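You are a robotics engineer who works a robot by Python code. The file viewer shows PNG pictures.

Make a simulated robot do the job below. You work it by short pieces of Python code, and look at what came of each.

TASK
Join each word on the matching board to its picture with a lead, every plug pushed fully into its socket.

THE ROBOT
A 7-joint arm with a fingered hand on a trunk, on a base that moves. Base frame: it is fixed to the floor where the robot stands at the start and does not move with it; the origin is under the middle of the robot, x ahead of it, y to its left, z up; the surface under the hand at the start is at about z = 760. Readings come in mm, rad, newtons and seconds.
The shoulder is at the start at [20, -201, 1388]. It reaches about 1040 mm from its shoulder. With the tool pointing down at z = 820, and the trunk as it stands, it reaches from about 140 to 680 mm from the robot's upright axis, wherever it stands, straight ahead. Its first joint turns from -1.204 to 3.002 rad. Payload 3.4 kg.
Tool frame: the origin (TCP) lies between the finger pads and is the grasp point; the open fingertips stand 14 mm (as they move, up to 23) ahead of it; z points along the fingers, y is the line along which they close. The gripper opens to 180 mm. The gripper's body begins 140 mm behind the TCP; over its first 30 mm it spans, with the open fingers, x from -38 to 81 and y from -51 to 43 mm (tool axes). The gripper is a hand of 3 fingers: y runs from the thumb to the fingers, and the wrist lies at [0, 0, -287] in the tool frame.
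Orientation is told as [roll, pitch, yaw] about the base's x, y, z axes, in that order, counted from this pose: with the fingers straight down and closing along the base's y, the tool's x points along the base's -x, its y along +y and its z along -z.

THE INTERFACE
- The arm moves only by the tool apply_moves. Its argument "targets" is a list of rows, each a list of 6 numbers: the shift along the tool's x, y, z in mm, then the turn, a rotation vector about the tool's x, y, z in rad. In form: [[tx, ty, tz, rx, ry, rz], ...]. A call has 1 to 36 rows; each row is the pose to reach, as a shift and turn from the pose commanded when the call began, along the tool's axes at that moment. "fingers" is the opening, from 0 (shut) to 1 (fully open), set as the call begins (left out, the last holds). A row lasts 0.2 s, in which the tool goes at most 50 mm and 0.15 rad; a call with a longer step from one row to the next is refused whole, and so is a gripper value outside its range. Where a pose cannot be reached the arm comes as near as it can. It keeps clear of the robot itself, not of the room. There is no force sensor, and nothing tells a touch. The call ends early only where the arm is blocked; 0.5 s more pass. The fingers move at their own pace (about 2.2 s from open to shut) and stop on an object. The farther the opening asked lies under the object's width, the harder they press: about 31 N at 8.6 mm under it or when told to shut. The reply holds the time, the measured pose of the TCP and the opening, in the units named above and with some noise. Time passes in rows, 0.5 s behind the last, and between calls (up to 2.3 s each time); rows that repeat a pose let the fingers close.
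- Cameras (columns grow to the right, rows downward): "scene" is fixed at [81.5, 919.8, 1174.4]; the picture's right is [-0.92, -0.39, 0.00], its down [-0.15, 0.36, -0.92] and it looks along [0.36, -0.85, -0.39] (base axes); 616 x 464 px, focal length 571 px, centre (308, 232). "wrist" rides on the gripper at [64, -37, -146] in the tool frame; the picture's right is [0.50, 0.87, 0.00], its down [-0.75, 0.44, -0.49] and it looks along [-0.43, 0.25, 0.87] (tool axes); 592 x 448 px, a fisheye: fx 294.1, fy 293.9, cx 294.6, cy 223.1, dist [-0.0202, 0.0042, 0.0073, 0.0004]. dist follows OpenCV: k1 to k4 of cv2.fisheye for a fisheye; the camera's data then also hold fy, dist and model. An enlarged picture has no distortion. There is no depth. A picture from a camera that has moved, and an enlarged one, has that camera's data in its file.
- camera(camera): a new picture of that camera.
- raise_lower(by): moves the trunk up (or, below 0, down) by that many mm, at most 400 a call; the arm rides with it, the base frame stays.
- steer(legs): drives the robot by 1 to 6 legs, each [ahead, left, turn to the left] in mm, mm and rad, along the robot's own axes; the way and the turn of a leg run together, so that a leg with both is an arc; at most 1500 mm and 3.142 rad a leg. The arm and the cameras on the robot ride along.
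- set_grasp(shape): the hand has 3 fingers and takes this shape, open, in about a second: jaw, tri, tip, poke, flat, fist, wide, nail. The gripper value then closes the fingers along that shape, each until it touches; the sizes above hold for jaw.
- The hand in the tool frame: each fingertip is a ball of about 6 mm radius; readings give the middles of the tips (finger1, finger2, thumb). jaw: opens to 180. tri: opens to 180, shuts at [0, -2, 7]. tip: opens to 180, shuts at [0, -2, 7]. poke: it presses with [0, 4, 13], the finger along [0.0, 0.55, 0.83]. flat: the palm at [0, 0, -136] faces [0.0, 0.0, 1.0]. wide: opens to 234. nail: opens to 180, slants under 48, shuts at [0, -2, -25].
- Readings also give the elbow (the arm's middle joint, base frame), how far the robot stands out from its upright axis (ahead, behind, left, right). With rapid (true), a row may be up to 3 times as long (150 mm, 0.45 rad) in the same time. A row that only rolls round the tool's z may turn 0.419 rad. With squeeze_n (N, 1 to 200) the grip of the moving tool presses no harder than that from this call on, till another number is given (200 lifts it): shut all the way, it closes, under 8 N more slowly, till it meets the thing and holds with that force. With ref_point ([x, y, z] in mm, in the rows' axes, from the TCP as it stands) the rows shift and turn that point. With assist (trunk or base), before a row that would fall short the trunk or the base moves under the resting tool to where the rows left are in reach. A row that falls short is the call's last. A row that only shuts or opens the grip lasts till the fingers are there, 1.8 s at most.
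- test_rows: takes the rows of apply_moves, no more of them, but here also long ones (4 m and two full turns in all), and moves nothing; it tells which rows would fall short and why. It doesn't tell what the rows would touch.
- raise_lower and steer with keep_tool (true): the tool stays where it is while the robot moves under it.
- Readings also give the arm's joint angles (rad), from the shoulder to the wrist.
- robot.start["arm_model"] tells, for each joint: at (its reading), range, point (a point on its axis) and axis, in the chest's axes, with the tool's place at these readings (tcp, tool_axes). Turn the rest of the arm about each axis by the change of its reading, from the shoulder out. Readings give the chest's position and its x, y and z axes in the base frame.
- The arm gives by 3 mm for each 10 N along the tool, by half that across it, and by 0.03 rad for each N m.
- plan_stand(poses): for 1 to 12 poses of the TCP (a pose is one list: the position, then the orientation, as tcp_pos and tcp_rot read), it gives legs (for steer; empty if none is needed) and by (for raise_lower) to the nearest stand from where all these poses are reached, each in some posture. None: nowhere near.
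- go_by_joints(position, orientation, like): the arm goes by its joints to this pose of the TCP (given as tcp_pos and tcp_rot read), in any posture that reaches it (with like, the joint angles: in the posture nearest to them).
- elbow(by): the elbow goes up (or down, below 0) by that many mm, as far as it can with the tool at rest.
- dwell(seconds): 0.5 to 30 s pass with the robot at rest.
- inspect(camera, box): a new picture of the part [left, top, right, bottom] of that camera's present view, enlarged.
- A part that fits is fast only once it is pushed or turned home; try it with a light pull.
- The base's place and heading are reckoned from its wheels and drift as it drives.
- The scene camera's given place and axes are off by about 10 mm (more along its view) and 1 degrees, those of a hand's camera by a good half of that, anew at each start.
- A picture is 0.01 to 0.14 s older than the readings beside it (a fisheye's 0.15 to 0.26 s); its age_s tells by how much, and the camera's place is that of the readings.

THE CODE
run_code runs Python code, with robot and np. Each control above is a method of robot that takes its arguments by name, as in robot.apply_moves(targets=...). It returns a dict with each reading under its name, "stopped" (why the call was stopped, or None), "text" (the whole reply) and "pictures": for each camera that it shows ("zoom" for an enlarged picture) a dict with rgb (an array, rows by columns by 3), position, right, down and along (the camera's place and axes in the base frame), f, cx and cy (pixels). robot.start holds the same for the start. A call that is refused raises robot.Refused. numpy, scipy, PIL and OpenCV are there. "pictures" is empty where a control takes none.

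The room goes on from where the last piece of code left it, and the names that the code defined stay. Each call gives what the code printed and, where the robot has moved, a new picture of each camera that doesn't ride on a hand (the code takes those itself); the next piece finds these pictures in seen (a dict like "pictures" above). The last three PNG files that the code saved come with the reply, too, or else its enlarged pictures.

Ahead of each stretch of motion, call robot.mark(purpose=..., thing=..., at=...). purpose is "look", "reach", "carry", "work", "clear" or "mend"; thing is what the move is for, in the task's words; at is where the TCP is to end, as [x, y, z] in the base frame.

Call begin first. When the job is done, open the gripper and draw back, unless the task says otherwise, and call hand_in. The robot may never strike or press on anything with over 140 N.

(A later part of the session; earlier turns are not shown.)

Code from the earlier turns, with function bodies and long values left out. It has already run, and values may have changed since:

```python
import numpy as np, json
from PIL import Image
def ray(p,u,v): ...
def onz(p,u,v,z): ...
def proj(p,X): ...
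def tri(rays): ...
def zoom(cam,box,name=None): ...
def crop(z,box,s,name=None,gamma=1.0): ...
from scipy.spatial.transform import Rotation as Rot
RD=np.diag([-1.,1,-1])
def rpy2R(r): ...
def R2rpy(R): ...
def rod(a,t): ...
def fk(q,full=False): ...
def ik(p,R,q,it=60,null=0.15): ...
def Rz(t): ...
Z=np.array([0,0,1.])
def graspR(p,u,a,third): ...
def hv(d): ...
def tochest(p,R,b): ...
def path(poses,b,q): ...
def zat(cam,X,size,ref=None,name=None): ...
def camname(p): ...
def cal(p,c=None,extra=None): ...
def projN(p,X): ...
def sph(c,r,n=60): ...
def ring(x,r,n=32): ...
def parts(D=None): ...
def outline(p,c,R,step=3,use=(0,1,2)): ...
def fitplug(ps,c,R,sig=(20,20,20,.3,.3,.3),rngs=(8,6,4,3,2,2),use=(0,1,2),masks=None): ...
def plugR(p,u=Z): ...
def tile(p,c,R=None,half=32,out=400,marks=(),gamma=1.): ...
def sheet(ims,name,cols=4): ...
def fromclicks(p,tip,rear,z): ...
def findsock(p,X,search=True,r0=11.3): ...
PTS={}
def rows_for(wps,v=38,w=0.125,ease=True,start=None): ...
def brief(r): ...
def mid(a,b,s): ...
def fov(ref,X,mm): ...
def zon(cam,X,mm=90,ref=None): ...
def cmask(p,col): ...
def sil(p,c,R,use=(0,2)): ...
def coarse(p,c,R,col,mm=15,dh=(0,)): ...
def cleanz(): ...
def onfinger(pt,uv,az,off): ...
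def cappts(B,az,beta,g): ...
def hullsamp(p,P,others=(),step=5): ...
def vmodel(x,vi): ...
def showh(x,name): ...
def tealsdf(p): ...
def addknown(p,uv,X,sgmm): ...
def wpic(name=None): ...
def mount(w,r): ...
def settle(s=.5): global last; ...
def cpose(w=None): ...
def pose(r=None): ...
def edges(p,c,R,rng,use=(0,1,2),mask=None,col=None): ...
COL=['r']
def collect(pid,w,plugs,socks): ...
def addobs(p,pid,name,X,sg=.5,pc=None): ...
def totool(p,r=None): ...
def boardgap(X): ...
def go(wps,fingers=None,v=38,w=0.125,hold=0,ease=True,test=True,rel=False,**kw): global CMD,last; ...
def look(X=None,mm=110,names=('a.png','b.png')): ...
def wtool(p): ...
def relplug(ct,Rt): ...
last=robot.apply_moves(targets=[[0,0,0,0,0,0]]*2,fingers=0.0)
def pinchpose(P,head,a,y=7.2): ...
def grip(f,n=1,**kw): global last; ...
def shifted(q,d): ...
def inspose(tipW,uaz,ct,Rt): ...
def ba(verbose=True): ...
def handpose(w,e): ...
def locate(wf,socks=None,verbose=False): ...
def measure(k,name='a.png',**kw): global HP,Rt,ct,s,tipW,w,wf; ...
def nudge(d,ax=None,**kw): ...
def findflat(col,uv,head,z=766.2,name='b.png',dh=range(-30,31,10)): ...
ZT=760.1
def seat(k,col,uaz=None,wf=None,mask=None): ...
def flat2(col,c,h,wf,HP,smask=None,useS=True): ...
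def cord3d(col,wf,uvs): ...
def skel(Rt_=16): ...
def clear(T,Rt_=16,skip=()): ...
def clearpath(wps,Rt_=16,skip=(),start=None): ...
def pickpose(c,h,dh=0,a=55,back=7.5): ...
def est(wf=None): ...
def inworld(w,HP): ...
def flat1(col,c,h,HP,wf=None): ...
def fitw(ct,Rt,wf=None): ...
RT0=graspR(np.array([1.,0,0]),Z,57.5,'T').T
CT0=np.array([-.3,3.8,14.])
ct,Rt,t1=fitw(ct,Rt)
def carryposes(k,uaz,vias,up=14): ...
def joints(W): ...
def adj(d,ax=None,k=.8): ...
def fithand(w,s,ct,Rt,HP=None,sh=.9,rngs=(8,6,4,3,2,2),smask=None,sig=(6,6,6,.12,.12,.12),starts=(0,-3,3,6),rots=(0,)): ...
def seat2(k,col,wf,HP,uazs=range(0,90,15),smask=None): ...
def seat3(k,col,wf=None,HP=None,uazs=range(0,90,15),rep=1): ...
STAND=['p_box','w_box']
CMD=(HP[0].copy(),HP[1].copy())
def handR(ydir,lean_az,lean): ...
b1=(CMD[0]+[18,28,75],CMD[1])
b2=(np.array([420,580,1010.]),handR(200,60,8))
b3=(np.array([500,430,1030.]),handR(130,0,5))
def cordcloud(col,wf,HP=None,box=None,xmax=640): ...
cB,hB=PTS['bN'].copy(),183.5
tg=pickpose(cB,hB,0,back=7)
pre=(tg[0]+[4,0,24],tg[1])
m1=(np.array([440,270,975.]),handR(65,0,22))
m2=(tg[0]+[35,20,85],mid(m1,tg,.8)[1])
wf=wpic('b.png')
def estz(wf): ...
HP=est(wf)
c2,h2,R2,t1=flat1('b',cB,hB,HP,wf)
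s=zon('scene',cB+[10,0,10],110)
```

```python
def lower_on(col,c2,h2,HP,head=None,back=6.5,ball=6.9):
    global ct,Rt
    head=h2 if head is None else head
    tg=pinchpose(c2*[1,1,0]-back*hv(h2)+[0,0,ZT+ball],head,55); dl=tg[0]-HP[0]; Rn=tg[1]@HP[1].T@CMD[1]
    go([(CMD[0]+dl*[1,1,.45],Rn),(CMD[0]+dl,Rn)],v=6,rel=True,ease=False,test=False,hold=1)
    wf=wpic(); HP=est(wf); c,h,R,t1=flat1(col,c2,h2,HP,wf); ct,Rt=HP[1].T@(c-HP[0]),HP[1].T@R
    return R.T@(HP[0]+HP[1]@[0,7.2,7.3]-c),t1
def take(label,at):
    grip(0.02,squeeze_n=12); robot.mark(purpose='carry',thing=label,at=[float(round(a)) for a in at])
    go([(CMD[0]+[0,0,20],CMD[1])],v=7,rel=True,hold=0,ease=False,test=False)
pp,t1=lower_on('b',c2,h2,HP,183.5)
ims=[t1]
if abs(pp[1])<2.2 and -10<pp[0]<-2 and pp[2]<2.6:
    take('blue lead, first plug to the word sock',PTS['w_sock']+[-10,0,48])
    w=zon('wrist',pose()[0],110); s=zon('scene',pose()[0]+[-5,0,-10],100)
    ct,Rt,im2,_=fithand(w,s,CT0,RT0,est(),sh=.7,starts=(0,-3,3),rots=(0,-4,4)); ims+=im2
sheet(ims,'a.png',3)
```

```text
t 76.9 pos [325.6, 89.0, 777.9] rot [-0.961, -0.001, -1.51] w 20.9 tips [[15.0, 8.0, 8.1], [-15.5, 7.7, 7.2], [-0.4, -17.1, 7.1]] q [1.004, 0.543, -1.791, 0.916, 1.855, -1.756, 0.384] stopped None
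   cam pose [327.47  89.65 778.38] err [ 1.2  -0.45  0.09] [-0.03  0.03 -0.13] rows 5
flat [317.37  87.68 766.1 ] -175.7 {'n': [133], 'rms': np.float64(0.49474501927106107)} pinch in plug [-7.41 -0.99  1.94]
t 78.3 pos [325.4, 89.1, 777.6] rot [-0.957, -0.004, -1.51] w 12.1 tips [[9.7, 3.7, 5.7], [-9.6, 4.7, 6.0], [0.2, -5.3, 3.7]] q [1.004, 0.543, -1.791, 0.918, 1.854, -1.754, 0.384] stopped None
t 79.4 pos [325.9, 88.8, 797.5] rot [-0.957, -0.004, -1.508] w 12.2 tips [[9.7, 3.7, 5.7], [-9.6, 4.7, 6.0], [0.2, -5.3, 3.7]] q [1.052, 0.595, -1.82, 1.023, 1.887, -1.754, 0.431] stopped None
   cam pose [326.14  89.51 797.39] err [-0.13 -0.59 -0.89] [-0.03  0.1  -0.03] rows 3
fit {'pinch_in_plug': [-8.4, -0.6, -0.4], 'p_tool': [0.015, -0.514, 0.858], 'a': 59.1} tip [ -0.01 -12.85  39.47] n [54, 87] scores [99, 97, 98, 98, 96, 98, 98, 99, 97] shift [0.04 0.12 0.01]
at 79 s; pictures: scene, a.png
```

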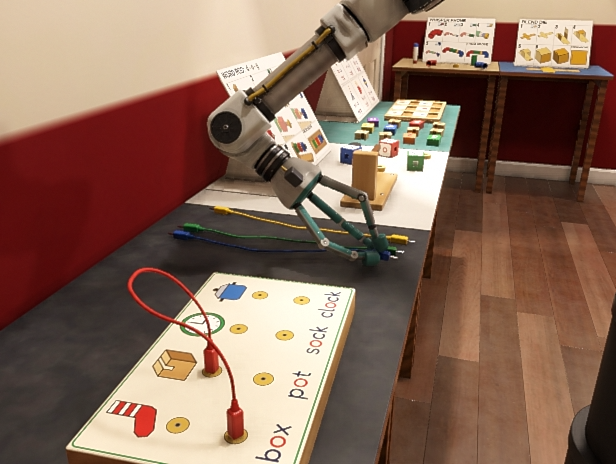

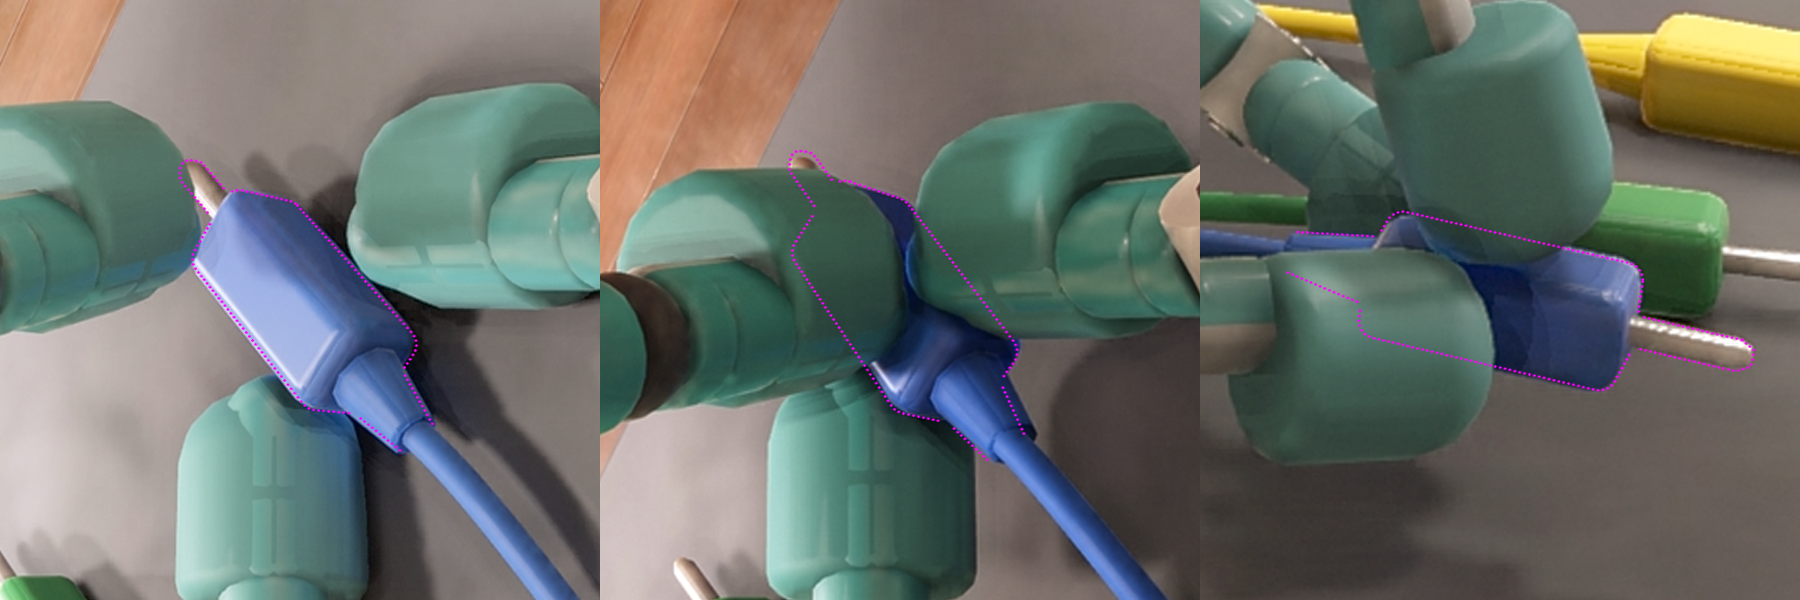

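```python
W=carryposes('w_sock',182,[(CMD[0]+[25,15,45],.15),([395,225,872],.65),([355,345,865],.97)],10)
print(clearpath(W,11))
robot.mark(purpose='carry',thing='blue lead, first plug to the word sock',at=W[-1][0].round().tolist())
go(W,v=32,w=.12,rel=True,hold=2)
d,ax=measure('w_sock',starts=(0,-3,3),rots=(0,-5,5))
```

```text
{'table': 28.7, 'board': 32.2}
t 83.6 pos [335.2, 378.7, 848.8] rot [0.538, -0.01, -1.504] w 10.4 tips [[10.4, 4.3, 6.0], [-9.7, 5.2, 5.8], [-0.7, -4.1, 5.6]] q [0.883, 0.614, -2.04, 2.246, 0.061, -1.574, 1.955] stopped None
   cam pose [333.56 378.13 849.81] err [-4.01 -2.5  -0.29] [0.27 0.18 0.16] rows 17
located by ['w_clock', 'w_sock', 'w_pot', 'p_box'] corr [ 0.83 -0.25  0.21] max res 0.4
fit {'pinch_in_plug': [-7.6, -0.1, 0.5], 'p_tool': [-0.006, -0.511, 0.86], 'a': 59.3} tip [ -0.34 -11.47  39.32] n [62, 85] scores [96, 58, 66, 46, 46, 66, 96, 97, 67] shift [-0.02  0.   -0.03]
tip-socket [-2.24 -1.9  10.55] axis deg [ 0.12 -0.85] HP-CMD [-3.24 -1.9  -0.26]
at 84 s; pictures: scene, a.png
```

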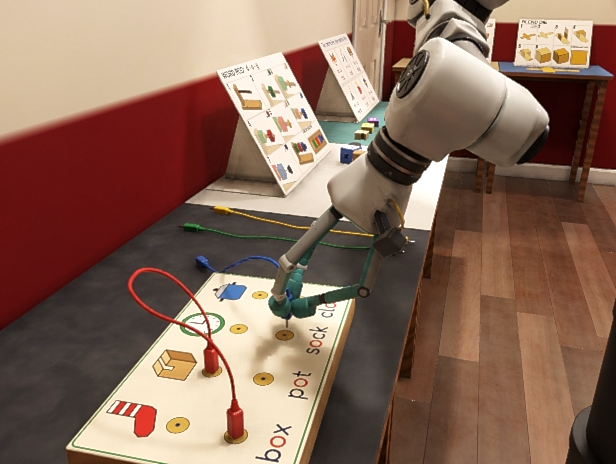

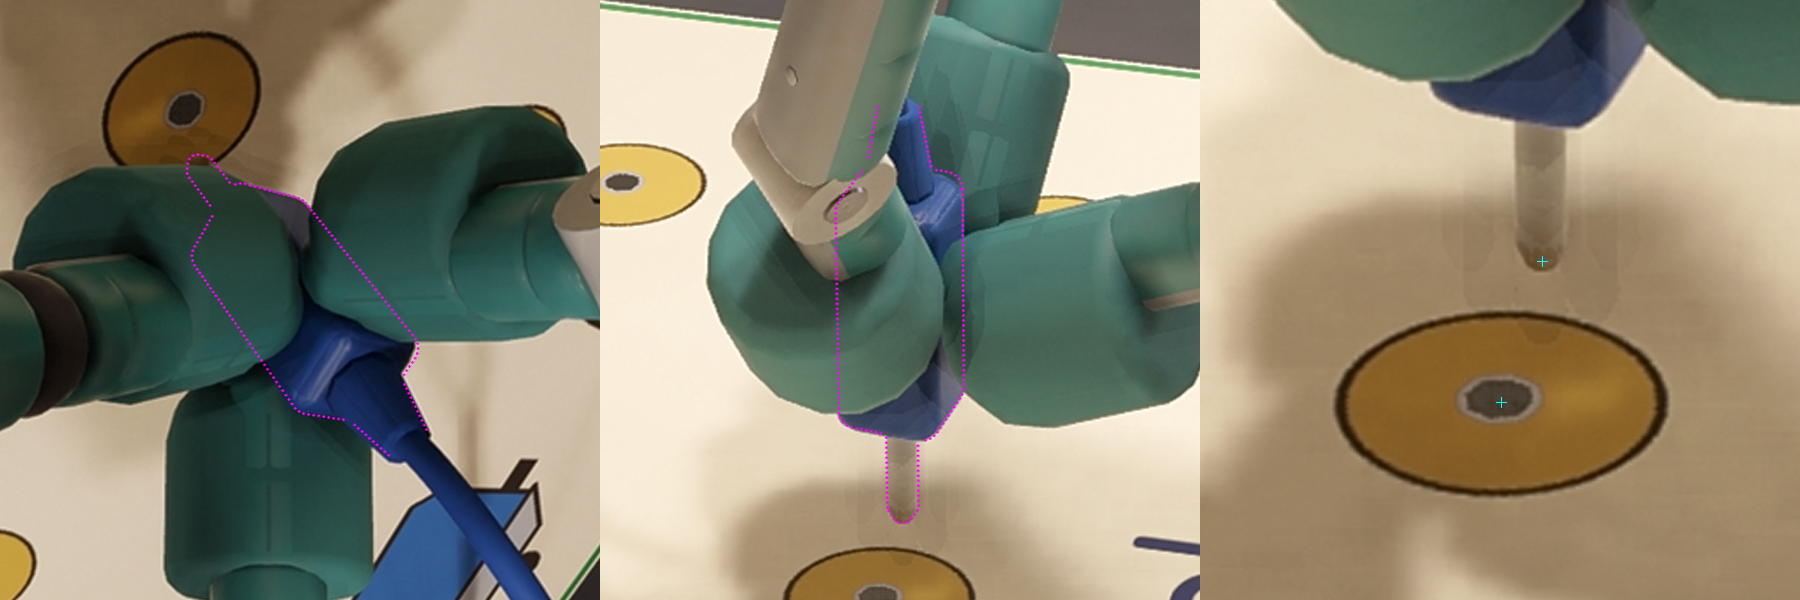

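```python
robot.mark(purpose='work',thing='blue lead, first plug into the socket of the word sock',at=(CMD[0]+[2,2,-28]).round().tolist())
go([adj([-d[0],-d[1],2.2-d[2]],ax,.7)],v=5,w=.05,rel=True,ease=False,test=False,hold=1)
d,ax=measure('w_sock',starts=(0,),rots=(0,-3,3))
```

```text
t 85.1 pos [339.3, 381.2, 839.9] rot [0.54, -0.001, -1.502] w 11.0 tips [[10.4, 4.3, 6.0], [-9.7, 5.2, 5.8], [-0.5, -4.4, 3.9]] q [0.873, 0.614, -2.039, 2.218, 0.047, -1.539, 1.958] stopped None
   cam pose [337.05 379.46 840.28] err [-2.82 -2.66 -1.49] [ 0.33 -0.03  0.13] rows 3
located by ['w_clock', 'w_sock', 'w_pot', 'p_box'] corr [ 1.47 -0.82 -0.5 ] max res 0.5
fit {'pinch_in_plug': [-7.7, -0.0, 0.5], 'p_tool': [-0.016, -0.508, 0.861], 'a': 59.5} tip [ -0.6  -11.41  39.48] n [65, 94] scores [104, 104, 103] shift [-0.02  0.02 -0.04]
tip-socket [1.33 0.78 1.32] axis deg [ 0.5  -0.79] HP-CMD [-2.21 -0.92 -1.07]
at 85 s; pictures: scene, a.png
```

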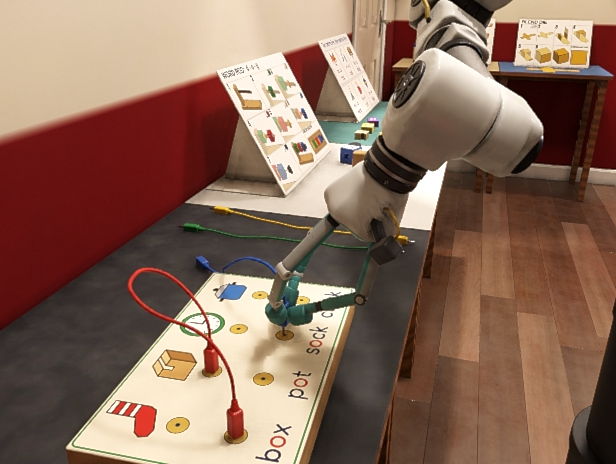

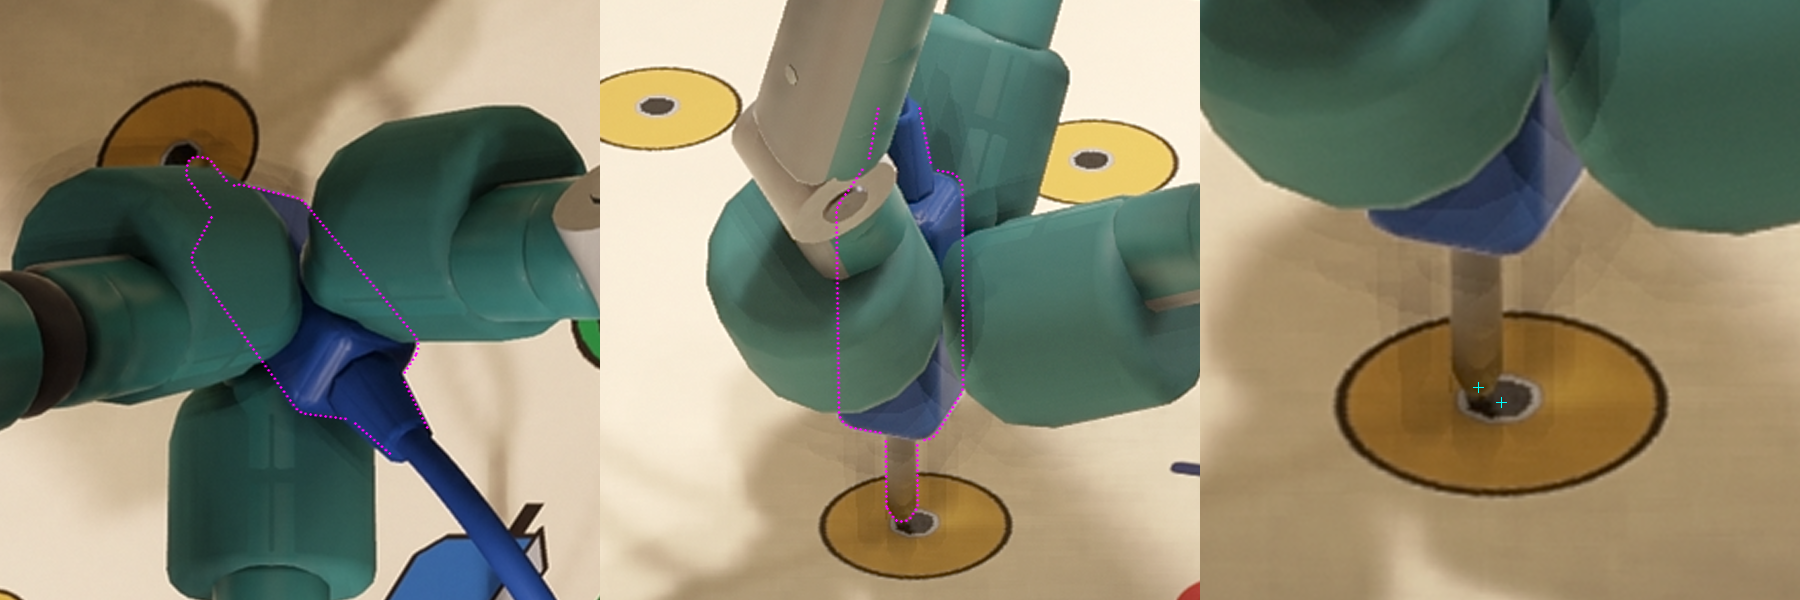

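```python
def enter(d,ax=None,depth=7.5):
    global last,CMD
    p1,R1=adj([-d[0],-d[1],0],ax,.7); st=CMD; dz=d[2]+depth
    zs=[0,-.15*dz,-.4*dz,-.7*dz,-dz,-dz]
    rows=[list(map(float,np.r_[st[1].T@(p1+[0,0,z]-st[0]),Rot.from_matrix(st[1].T@R1).as_rotvec()])) for z in zs]
    last=robot.apply_moves(targets=rows); brief(last); CMD=(p1+[0,0,zs[-1]],R1)
enter(d)
d,ax=measure('w_sock',starts=(0,-2),rots=(0,-3,3))
```

```text
t 86.6 pos [339.0, 380.3, 834.5] rot [0.542, 0.001, -1.502] w 10.6 tips [[10.4, 4.3, 6.0], [-10.2, 6.3, 5.7], [-0.2, -4.3, 4.9]] q [0.862, 0.618, -2.04, 2.201, 0.031, -1.524, 1.958] stopped None
located by ['w_clock', 'w_sock', 'w_pot', 'p_box'] corr [-0.32 -0.14 -0.55] max res 0.6
fit {'pinch_in_plug': [-7.6, -0.7, 1.2], 'p_tool': [0.034, -0.556, 0.83], 'a': 56.2} tip [  0.53 -12.61  38.71] n [53, 67] scores [87, 87, 87, 84, 84, 87] shift [-0.03  0.1  -0.04]
tip-socket [-0.09  0.56 -5.06] axis deg [-2.91  1.92] HP-CMD [-0.85 -1.43  1.31]
at 87 s; pictures: scene, a.png
```

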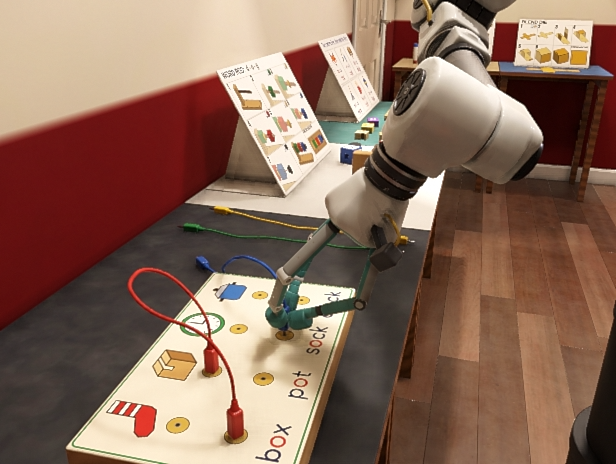

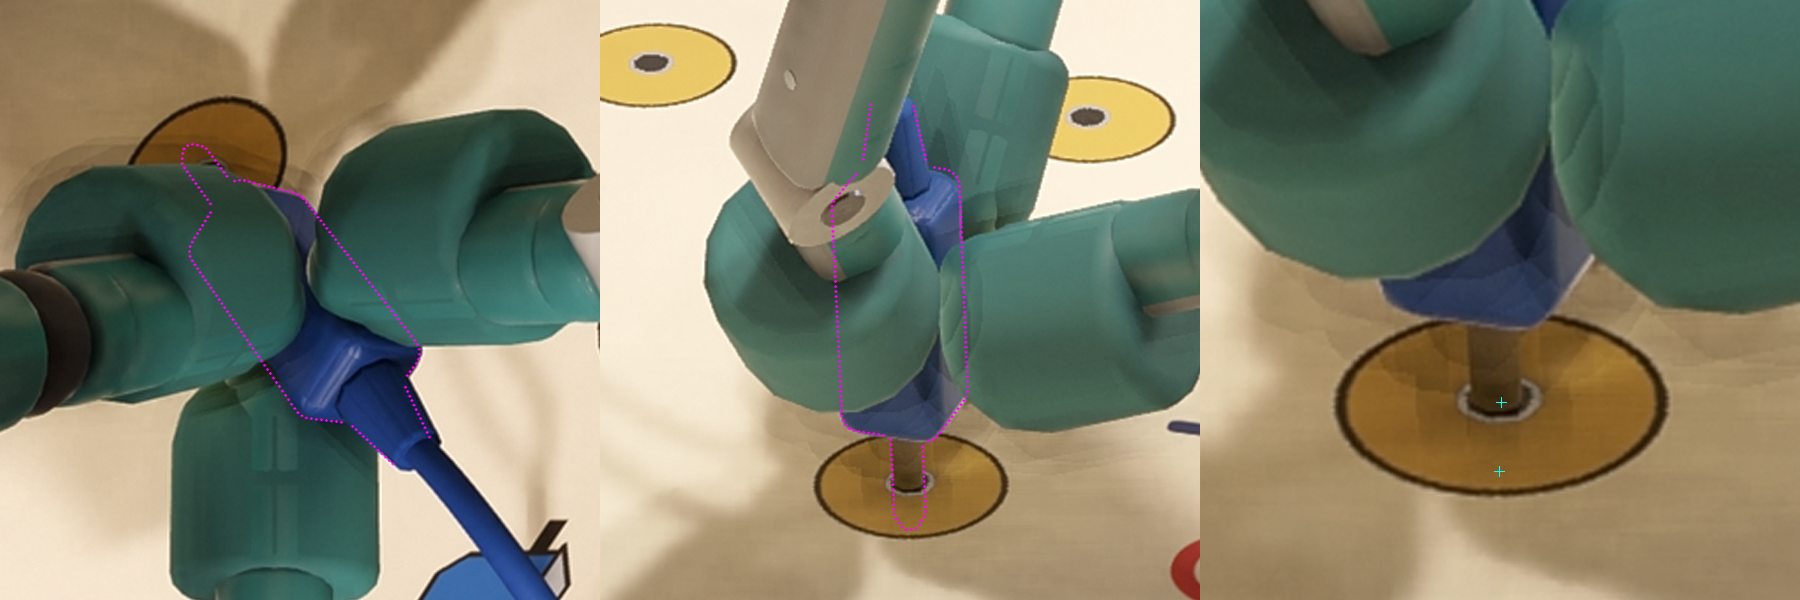

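```python
def press(d,ax,extra=4.5):
    lat=ax[:2]*24; p1,R1=adj([lat[0],lat[1],-2.5]); dz=14+d[2]+extra
    go([(p1,R1),(p1+[0,0,2.5-dz],R1)],v=3.2,rel=True,ease=False,test=False,hold=1)
press(d,ax)
wf=wpic(); HP,n=locate(wf); print(HP[0]-CMD[0])
g,ax,ims=seat2('w_sock','b',wf,HP,(175,185)); sheet(ims,'a.png')
```

```text
t 88.1 pos [336.8, 381.6, 823.2] rot [0.546, 0.0, -1.502] w 11.4 tips [[8.4, 6.2, 5.6], [-9.7, 6.6, 5.9], [-0.2, -4.3, 4.9]] q [0.845, 0.607, -2.042, 2.169, 0.016, -1.511, 1.963] stopped None
   cam pose [335.2  381.4  824.04] err [-2.12 -0.75  4.53] [ 0.41 -0.31 -0.03] rows 6
located by ['w_clock', 'w_pot', 'p_box'] corr [ 1.45  1.27 -0.71] max res 0.8
[-1.15 -0.54  6.61]
w_sock gap 2.22 xy [0.09 0.51] tilt [-2.04 -0.38] score 60
at 88 s; pictures: scene, a.png
```

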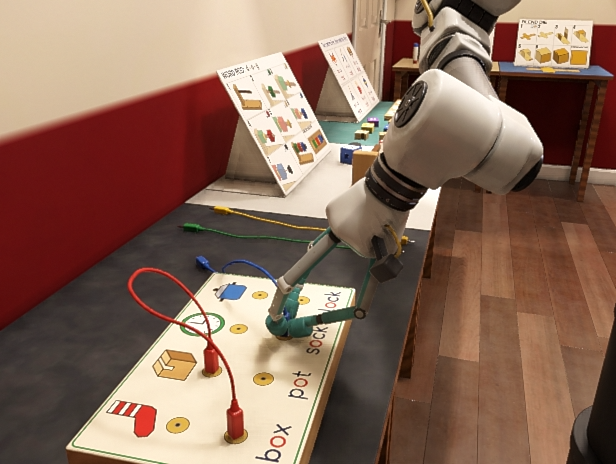

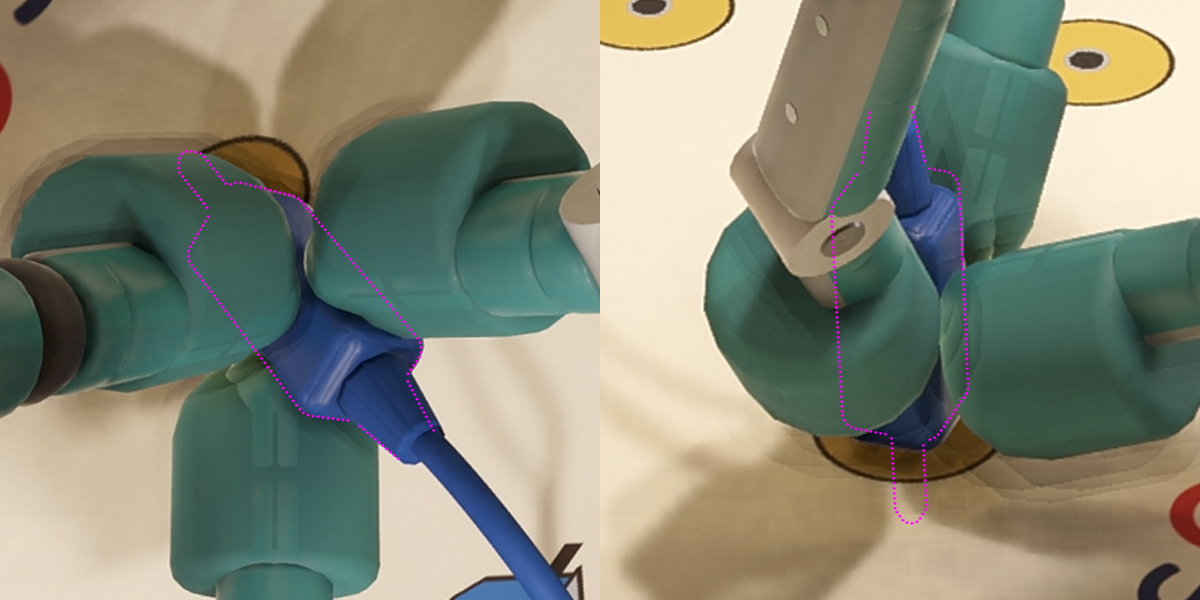

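```python
def release(label,k,col,uaz):
    global wf,HP
    robot.mark(purpose='clear',thing=label,at=(CMD[0]+[0,0,14]).round().tolist())
    p0,R0=CMD
    go([(p0+[0,0,3],R0),(p0+[0,0,14]+2*hv(uaz),R0)],fingers=0.17,v=4,rel=True,ease=False,test=False,hold=1)
    wf=wpic(); HP,n=locate(wf); print(HP[0]-CMD[0]); STAND.append(k)
    return seat3(k,col,wf,HP,(uaz-8,uaz+8))
t0=seat('w_sock','b',182)
ims=release('blue lead, first plug','w_sock','b',182); sheet(ims,'a.png')
c2,h2=findflat('b',(204,264),-40)
zoom('scene',[150,220,350,370],'c.png');
```

```text
w_sock gap under body 0.48 xy [0.17 0.08] tilt [0.13 0.02] {'n': [26], 'rms': np.float64(0.5324551288534911)}
t 89.3 pos [335.3, 380.1, 832.2] rot [0.543, 0.001, -1.503] w 31.0 tips [[18.7, 11.5, 7.0], [-18.2, 10.5, 7.3], [-0.2, -21.0, 7.3]] q [0.86, 0.614, -2.049, 2.199, 0.028, -1.527, 1.965] stopped None
   cam pose [334.07 379.3  832.09] err [-1.25 -2.78 -1.43] [ 0.4  -0.06  0.18] rows 5
located by ['w_clock', 'w_pot', 'p_box'] corr [ 0.97 -0.11 -0.59] max res 0.4
[-0.95 -1.88 -0.68]
  ring [-0.   -0.02] 65 0.04 10.72
  ring [0.02 0.01] 44 0.03 10.71
w_sock gap 0.7 xy [-0.19  0.11] tilt [-0.74 -1.32] score 135
flat [586.15 197.32 766.2 ] -34.4 0.77 {'n': [75], 'rms': np.float64(0.6203075265155328)}
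at 89 s; pictures: scene, a.png, b.png, c.png
```

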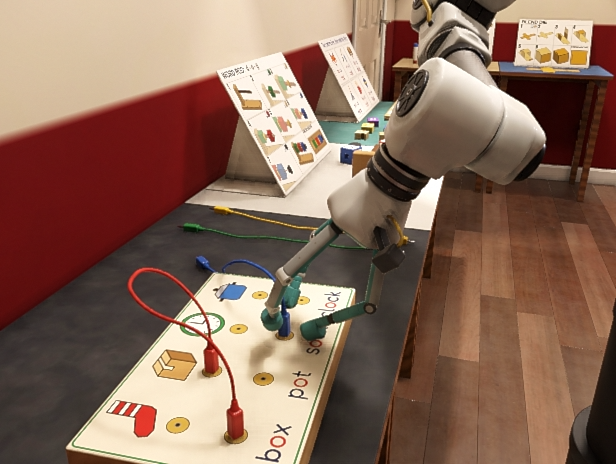

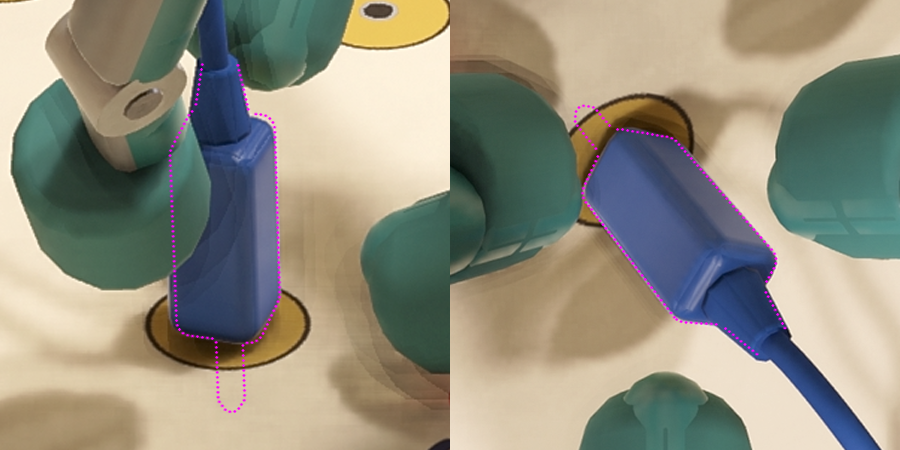

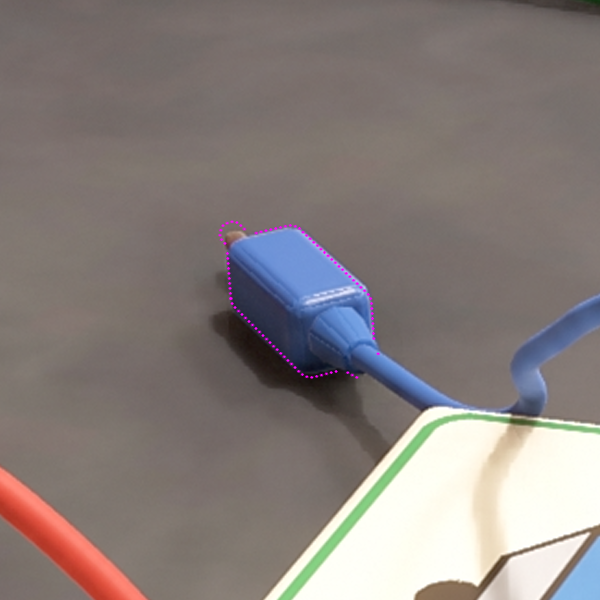

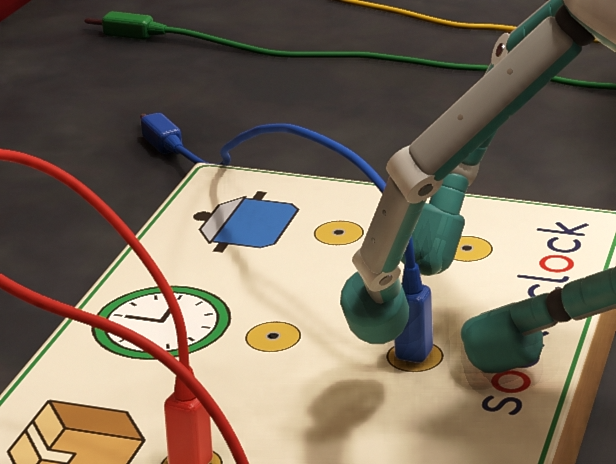

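```python
CMD=(HP[0].copy(),HP[1].copy())
for dh in (-6,0,6): print(dh,clear(pickpose(c2,h2,dh)))
tg=pickpose(c2,h2,0,back=7); pre=(tg[0]+[0,0,24],tg[1])
b1=(CMD[0]-55*CMD[1][:,2]+[0,0,5],CMD[1]); b2=(np.array([400,290,945.]),mid(CMD,tg,.45)[1]); b3=(tg[0]+[-35,20,105],mid(CMD,tg,.88)[1])
print(clearpath([b1,b2,b3,pre],skip=['w_sock'])); joints([b1,b2,b3,pre]); print(robot.test_rows(targets=rows_for([b1,b2,b3,pre,tg],38,.125,True,CMD))['text'][:150])
```

```text
-6 {'board': 17.9, 'table': 0.0}
0 {'board': 10.7, 'table': 0.0}
6 {'board': 4.5, 'table': 0.0}
{'board': 18.9, 'table': 24.0}
   [-0.23  0.32 -0.94  2.29 -0.44 -1.58  0.92] 0.0
   [-0.01  0.03 -0.65  2.15 -0.55 -1.93 -0.63] 0.0
   [ 0.16  0.22 -0.7   1.68 -0.59 -1.54 -1.44] 0.0
   [ 0.23  0.33 -0.87  1.39 -0.59 -1.31 -1.43] 0.0
every row is in reach
fingertips at the last pose, as now bent (base frame): [[568.0, 187.0, 765.0], [589.0, 218.0, 765.0], [593.0, 192.0, 791.0]]
at 89 s; pictures: scene
```

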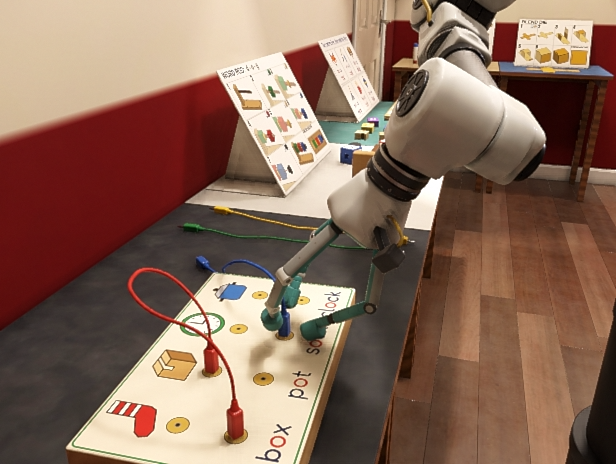

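```python
b1=(CMD[0]-60*CMD[1][:,2]+[0,0,15],CMD[1])
robot.mark(purpose='reach',thing='blue lead, second plug',at=tg[0].round().tolist())
go([b1,b2,b3,pre],fingers=0.115,rel=True,hold=1)
wf=wpic('b.png'); HP=est(wf); c2o=c2.copy(); c2,h2n,R2,t1=flat1('b',c2,h2,HP,wf); print(c2-c2o); sheet([t1],'a.png')
```

```text
t 94.9 pos [576.9, 203.7, 800.0] rot [-0.959, 0.008, 0.961] w 20.5 tips [[13.8, 7.3, 7.1], [-14.3, 8.0, 7.1], [-0.5, -17.3, 6.6]] q [1.066, 0.482, -2.196, 1.541, 0.206, -1.499, -0.635] stopped None
   cam pose [575.71 203.93 801.91] err [-3.14  1.61  0.73] [-0.53  0.14 -0.46] rows 26
flat [583.65 200.11 766.1 ] -36.6 {'n': [102], 'rms': np.float64(0.4898601794707139)} pinch in plug [-6.23 -1.61 24.76]
[-2.5   2.79 -0.1 ]
at 95 s; pictures: scene, b.png, a.png
```

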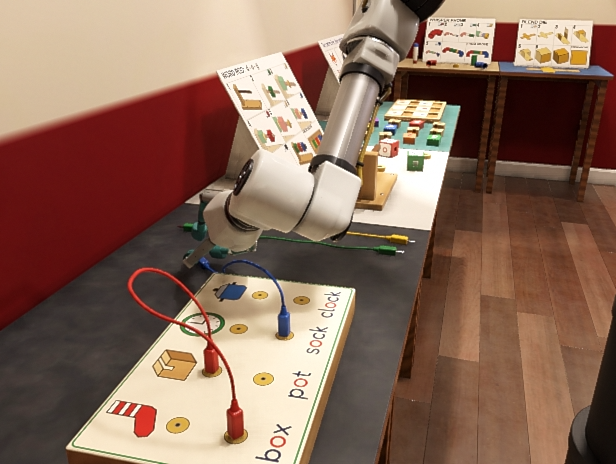

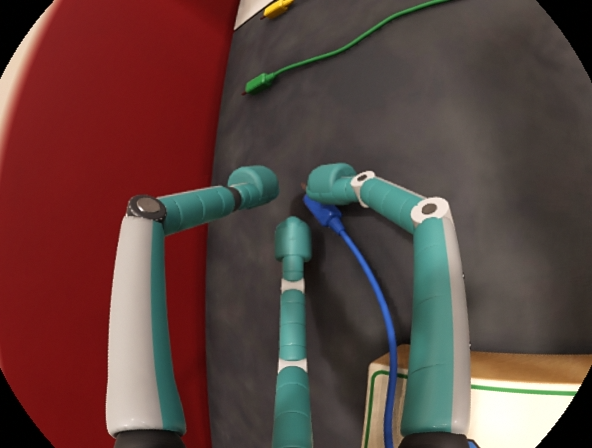

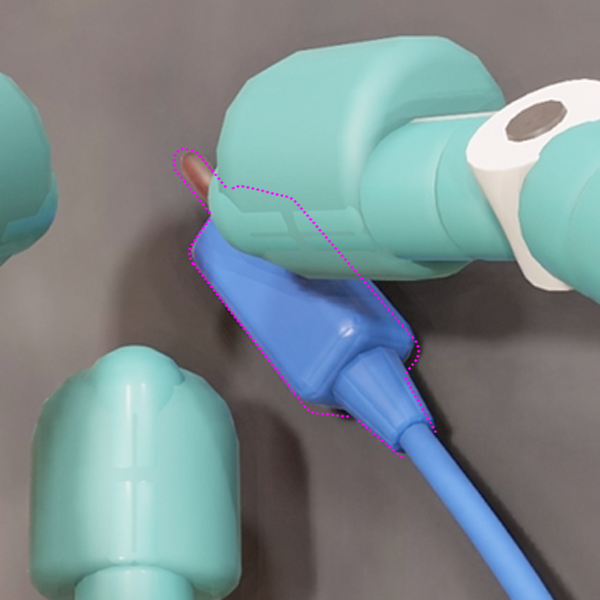

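```python
COL[0]='b'; w=zon('wrist',c2,110,wf); s=zon('scene',c2,100)
ct,Rt,ims,sh_=fithand(w,s,HP[1].T@(c2-HP[0]),HP[1].T@R2,HP,sh=.7,starts=(0,-3,3),rots=(0,5)); sheet(ims,'a.png')
cw=HP[0]+HP[1]@ct; Rw=HP[1]@Rt; print(cw,'head',np.degrees(np.arctan2(Rw[1,0],Rw[0,0])),'pitch,roll',np.degrees(Rw[2,:2]))
```

```text
fit {'pinch_in_plug': [-8.3, -1.6, 23.6], 'p_tool': [0.007, -0.499, 0.866], 'a': 60.0} tip [-0.78  8.61 51.66] n [102, 50] scores [91, 91, 92, 91, 93, 93] shift [ 0.44  0.41 -0.06]
[583.62 199.56 766.84] head -35.348761897091784 pitch,roll [-4.97 -1.82]
at 95 s; pictures: a.png
```

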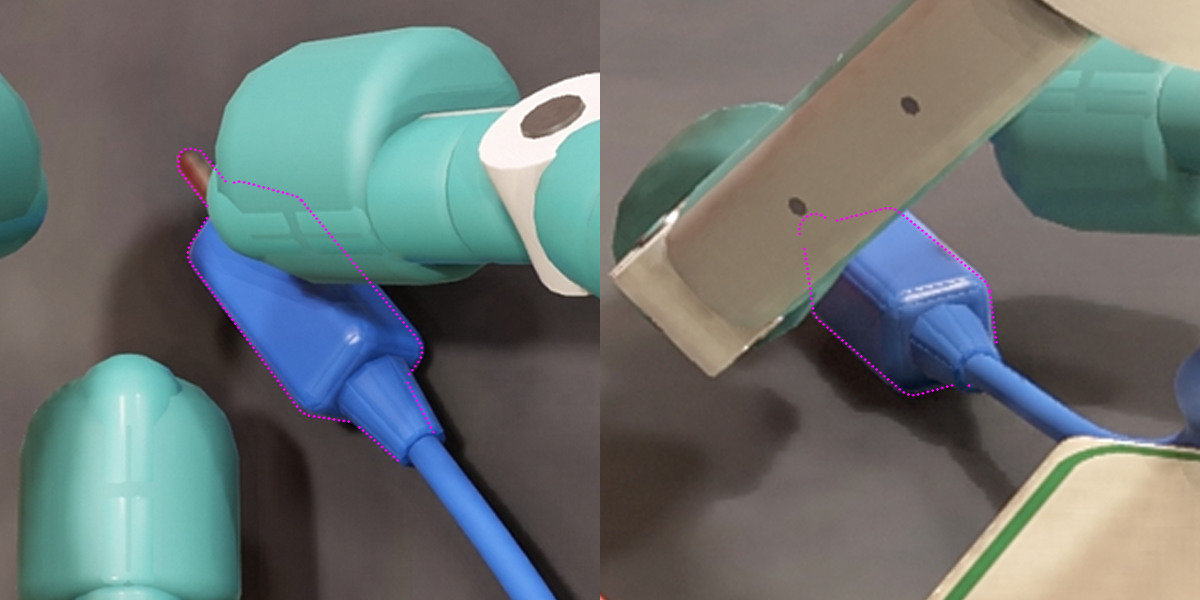

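```python
pp,t1=lower_on('b',cw,-35.4,HP,-36,back=6.5,ball=7.2); ims=[t1]
print(clear(est()))
if abs(pp[1])<2.2 and -10.5<pp[0]<-2 and pp[2]<3.2:
    take('blue lead, second plug to the sock picture',PTS['p_sock']+[5,8,48])
    w=zon('wrist',pose()[0],110); s=zon('scene',pose()[0]+[0,0,-10],100)
    ct,Rt,im2,_=fithand(w,s,CT0,RT0,est(),sh=.7,starts=(0,-3,3),rots=(0,-4,4)); ims+=im2
sheet(ims,'a.png',3)
```

```text
t 96.1 pos [579.9, 204.3, 778.4] rot [-0.966, -0.002, 0.952] w 20.5 tips [[13.8, 7.3, 7.1], [-14.3, 8.0, 7.1], [-0.5, -17.3, 6.6]] q [1.026, 0.449, -2.196, 1.457, 0.197, -1.463, -0.611] stopped None
   cam pose [578.77 203.22 779.33] err [-0.59  0.3   1.72] [-0.54 -0.09 -0.13] rows 5
flat [586.16 200.01 766.1 ] -38.1 {'n': [131], 'rms': np.float64(0.5440615026191815)} pinch in plug [-5.77 -1.18  2.68]
{'board': 13.6, 'table': 1.7}
t 97.2 pos [580.0, 204.1, 778.4] rot [-0.966, -0.002, 0.952] w 12.0 tips [[9.2, 3.9, 6.7], [-11.5, 3.2, 5.8], [0.1, -5.4, 3.7]] q [1.026, 0.45, -2.196, 1.457, 0.197, -1.463, -0.611] stopped None
t 98.5 pos [579.8, 202.1, 797.1] rot [-0.966, -0.002, 0.952] w 11.9 tips [[9.2, 3.9, 6.7], [-10.4, 4.2, 5.9], [0.1, -5.4, 3.7]] q [1.052, 0.476, -2.182, 1.52, 0.201, -1.494, -0.632] stopped None
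   cam pose [578.68 204.01 799.14] err [-0.69  1.09  1.53] [-0.53 -0.14 -0.09] rows 3
fit {'pinch_in_plug': [-5.3, 0.0, -2.5], 'p_tool': [-0.025, -0.529, 0.848], 'a': 58.0} tip [ -0.75 -13.54  35.41] n [49, 10] scores [44, 46, 40, 43, 46, 43, 40, 44, 42] shift [-0.06  0.18  0.05]
at 99 s; pictures: scene, a.png
```

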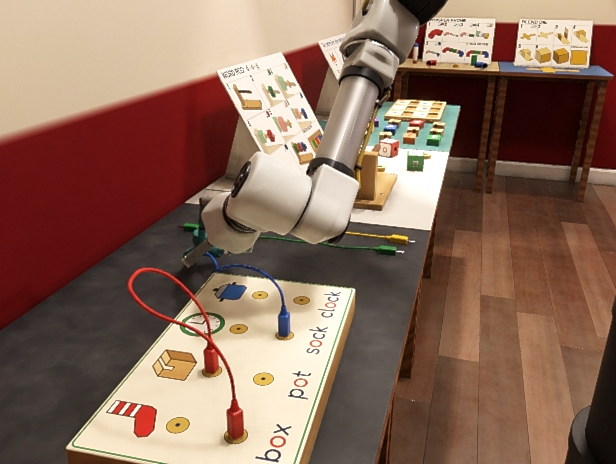

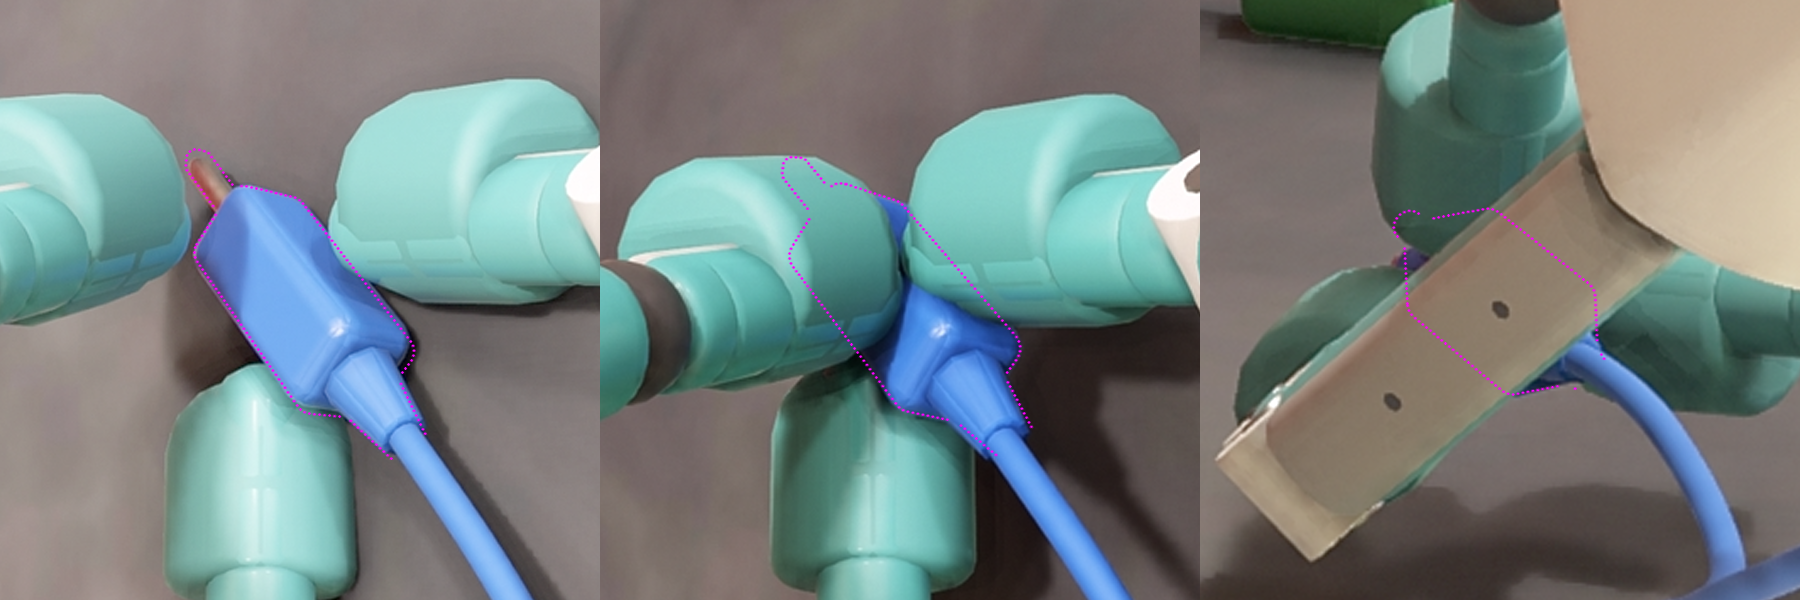

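```python
ct=ct+np.array([-1,.6,2.2])
W=carryposes('p_sock',60,[(CMD[0]+[-8,15,55],.12),([530,360,940],.45),([505,485,958],.68),([462,572,948],.88),([398,585,902],1.0)],13)
print(clearpath(W,11)); joints(W)
robot.mark(purpose='carry',thing='blue lead, second plug to the sock picture',at=W[-1][0].round().tolist())
go(W,v=34,w=.12,rel=True,hold=2)
d,ax=measure('p_sock',starts=(0,-3,3),rots=(0,-5,5,10)); Image.fromarray(wf['rgb']).save('b.png')
```

```text
{'board': 31.4, 'table': 29.2, 'w_box': 36.3}
   [ 0.43  0.51 -1.12  1.67 -0.21 -1.53 -1.59] 0.0
   [ 1.24  0.44 -1.77  1.88  0.84 -1.67 -1.71] 0.0
   [ 1.43  0.07 -1.83  1.51  1.35 -1.62 -2.14] 0.0
   [ 1.31 -0.29 -1.73  0.96  1.45 -1.8  -2.65] 0.0
   [ 1.17 -0.4  -1.73  0.78  1.41 -1.86 -2.88] 0.045
   [ 1.08 -0.37 -1.76  0.84  1.37 -1.81 -2.84] 0.0
TEST: would fall short: row 19, 20 (row 19: joint 2 at its end (1 is at the shoulder); short by 7.0 mm and 0.017 rad; another posture of the arm reaches the last pose; with assist the robot looks for a place from which the rows are in reach)
fingertips at the last pose, as now bent (base frame): [[385.0, 560.0, 846.0], [367.0, 568.0, 846.0], [380.0, 571.0, 843.0]]
Traceback (most recent call last):
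  File "code75", line 6, in <module>
    go(W,v=34,w=.12,rel=True,hold=2)
    ~~^^^^^^^^^^^^^^^^^^^^^^^^^^^^^^
  File "code25", line 8, in go
    if not t['text'].startswith('every row is in reach'): print('TEST:',t['text']); raise RuntimeError('rows fall short')
                                                                                    ^^^^^^^^^^^^^^^^^^^^^^^^^^^^^^^^^^^^^
RuntimeError: rows fall short
at 99 s; pictures: scene
```

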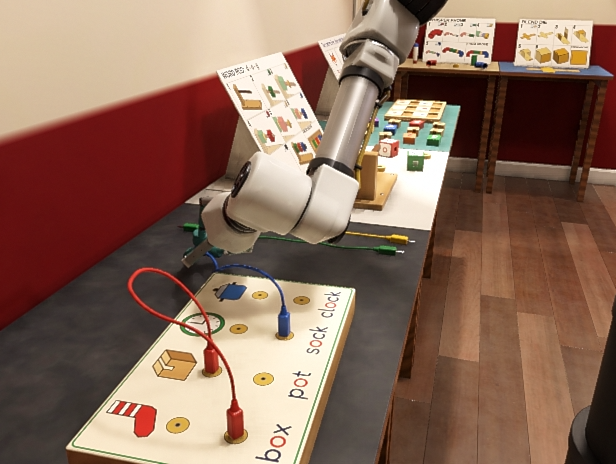

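```python
for ua,dz in ((45,0),(35,0),(55,-80)):
    W=carryposes('p_sock',ua,[(CMD[0]+[-8,15,55],.12),([530,360,940],.42),([505,485,958],.6),([462,570,948],.74),([398,580,902],.9)],13)
    print(ua,dz,clearpath(W,11)); BASE=(-44.8,404,0.082,1387+dz); joints(W[2:])
    if dz==0: print(robot.test_rows(targets=rows_for(W,34,.12,True,CMD))['text'][:120])
BASE=(-44.8,404,0.082,1387)
print(robot.test_rows(targets=rows_for([W[-1]],34,.12,True,CMD))['text'][:220])
```

```text
45 0 {'board': 31.7, 'table': 29.3, 'w_box': 39.6}
   [ 1.39  0.13 -1.79  1.58  1.28 -1.61 -1.82] 0.0
   [ 1.35 -0.14 -1.73  1.25  1.44 -1.68 -2.1 ] 0.0
   [ 1.21 -0.24 -1.7   1.06  1.49 -1.76 -2.38] 0.0
   [ 1.07 -0.36 -1.67  0.76  1.41 -1.8  -2.69] 0.0
every row is in reach
fingertips at the last pose, as now bent (base frame): [[384.0, 557.0, 847.0], [369.0, 570.0, 846.
35 0 {'board': 32.0, 'table': 29.3, 'w_box': 41.4, 'p_box': 58.0}
   [ 1.38  0.14 -1.76  1.57  1.3  -1.61 -1.74] 0.0
   [ 1.34 -0.11 -1.7   1.24  1.46 -1.66 -2.  ] 0.0
   [ 1.2  -0.21 -1.66  1.07  1.51 -1.74 -2.26] 0.0
   [ 1.07 -0.32 -1.62  0.76  1.44 -1.79 -2.57] 0.0
every row is in reach
fingertips at the last pose, as now bent (base frame): [[383.0, 555.0, 847.0], [371.0, 571.0, 846.
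55 -80 {'board': 31.5, 'table': 29.3, 'w_box': 37.4}
   [ 1.58  0.13 -1.81  1.67  1.43 -1.64 -1.88] 0.0
   [ 1.52 -0.13 -1.74  1.36  1.57 -1.73 -2.16] 0.0
   [ 1.39 -0.22 -1.72  1.23  1.62 -1.82 -2.41] 0.0
   [ 1.25 -0.28 -1.73  1.07  1.57 -1.87 -2.65] 0.0
every row is in reach
fingertips at the last pose, as now bent (base frame): [[385.0, 559.0, 847.0], [368.0, 569.0, 847.0], [381.0, 570.0, 843.0]]
at 99 s; pictures: scene
```

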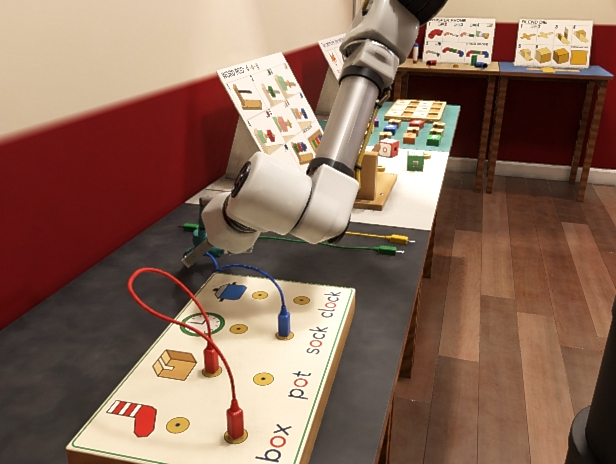

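```python
W=carryposes('p_sock',46,[(CMD[0]+[-8,15,55],.12),([530,360,940],.42),([505,485,958],.6),([462,570,948],.74),([398,580,902],.9)],13)
t=robot.test_rows(targets=rows_for(W+[(W[-1][0]+[5,6,-34],W[-1][1])],34,.12,True,CMD))['text']; print(t[:200])
assert t.startswith('every row')
robot.mark(purpose='carry',thing='blue lead, second plug to the sock picture',at=W[-1][0].round().tolist())
go(W,v=34,w=.12,rel=True,hold=2)
d,ax=measure('p_sock',starts=(0,-3,3),rots=(0,-5,5,10)); Image.fromarray(wf['rgb']).save('b.png')
```

```text
would fall short: row 20, 21 (row 20: joint 2 at its end (1 is at the shoulder); short by 20.0 mm and 0.0 rad; the last pose is in reach with the trunk moved by -50.0 mm; with assist the robot looks f
Traceback (most recent call last):
  File "code77", line 4, in <module>
    assert t.startswith('every row')
           ~~~~~~~~~~~~^^^^^^^^^^^^^
AssertionError
at 99 s; pictures: scene
```

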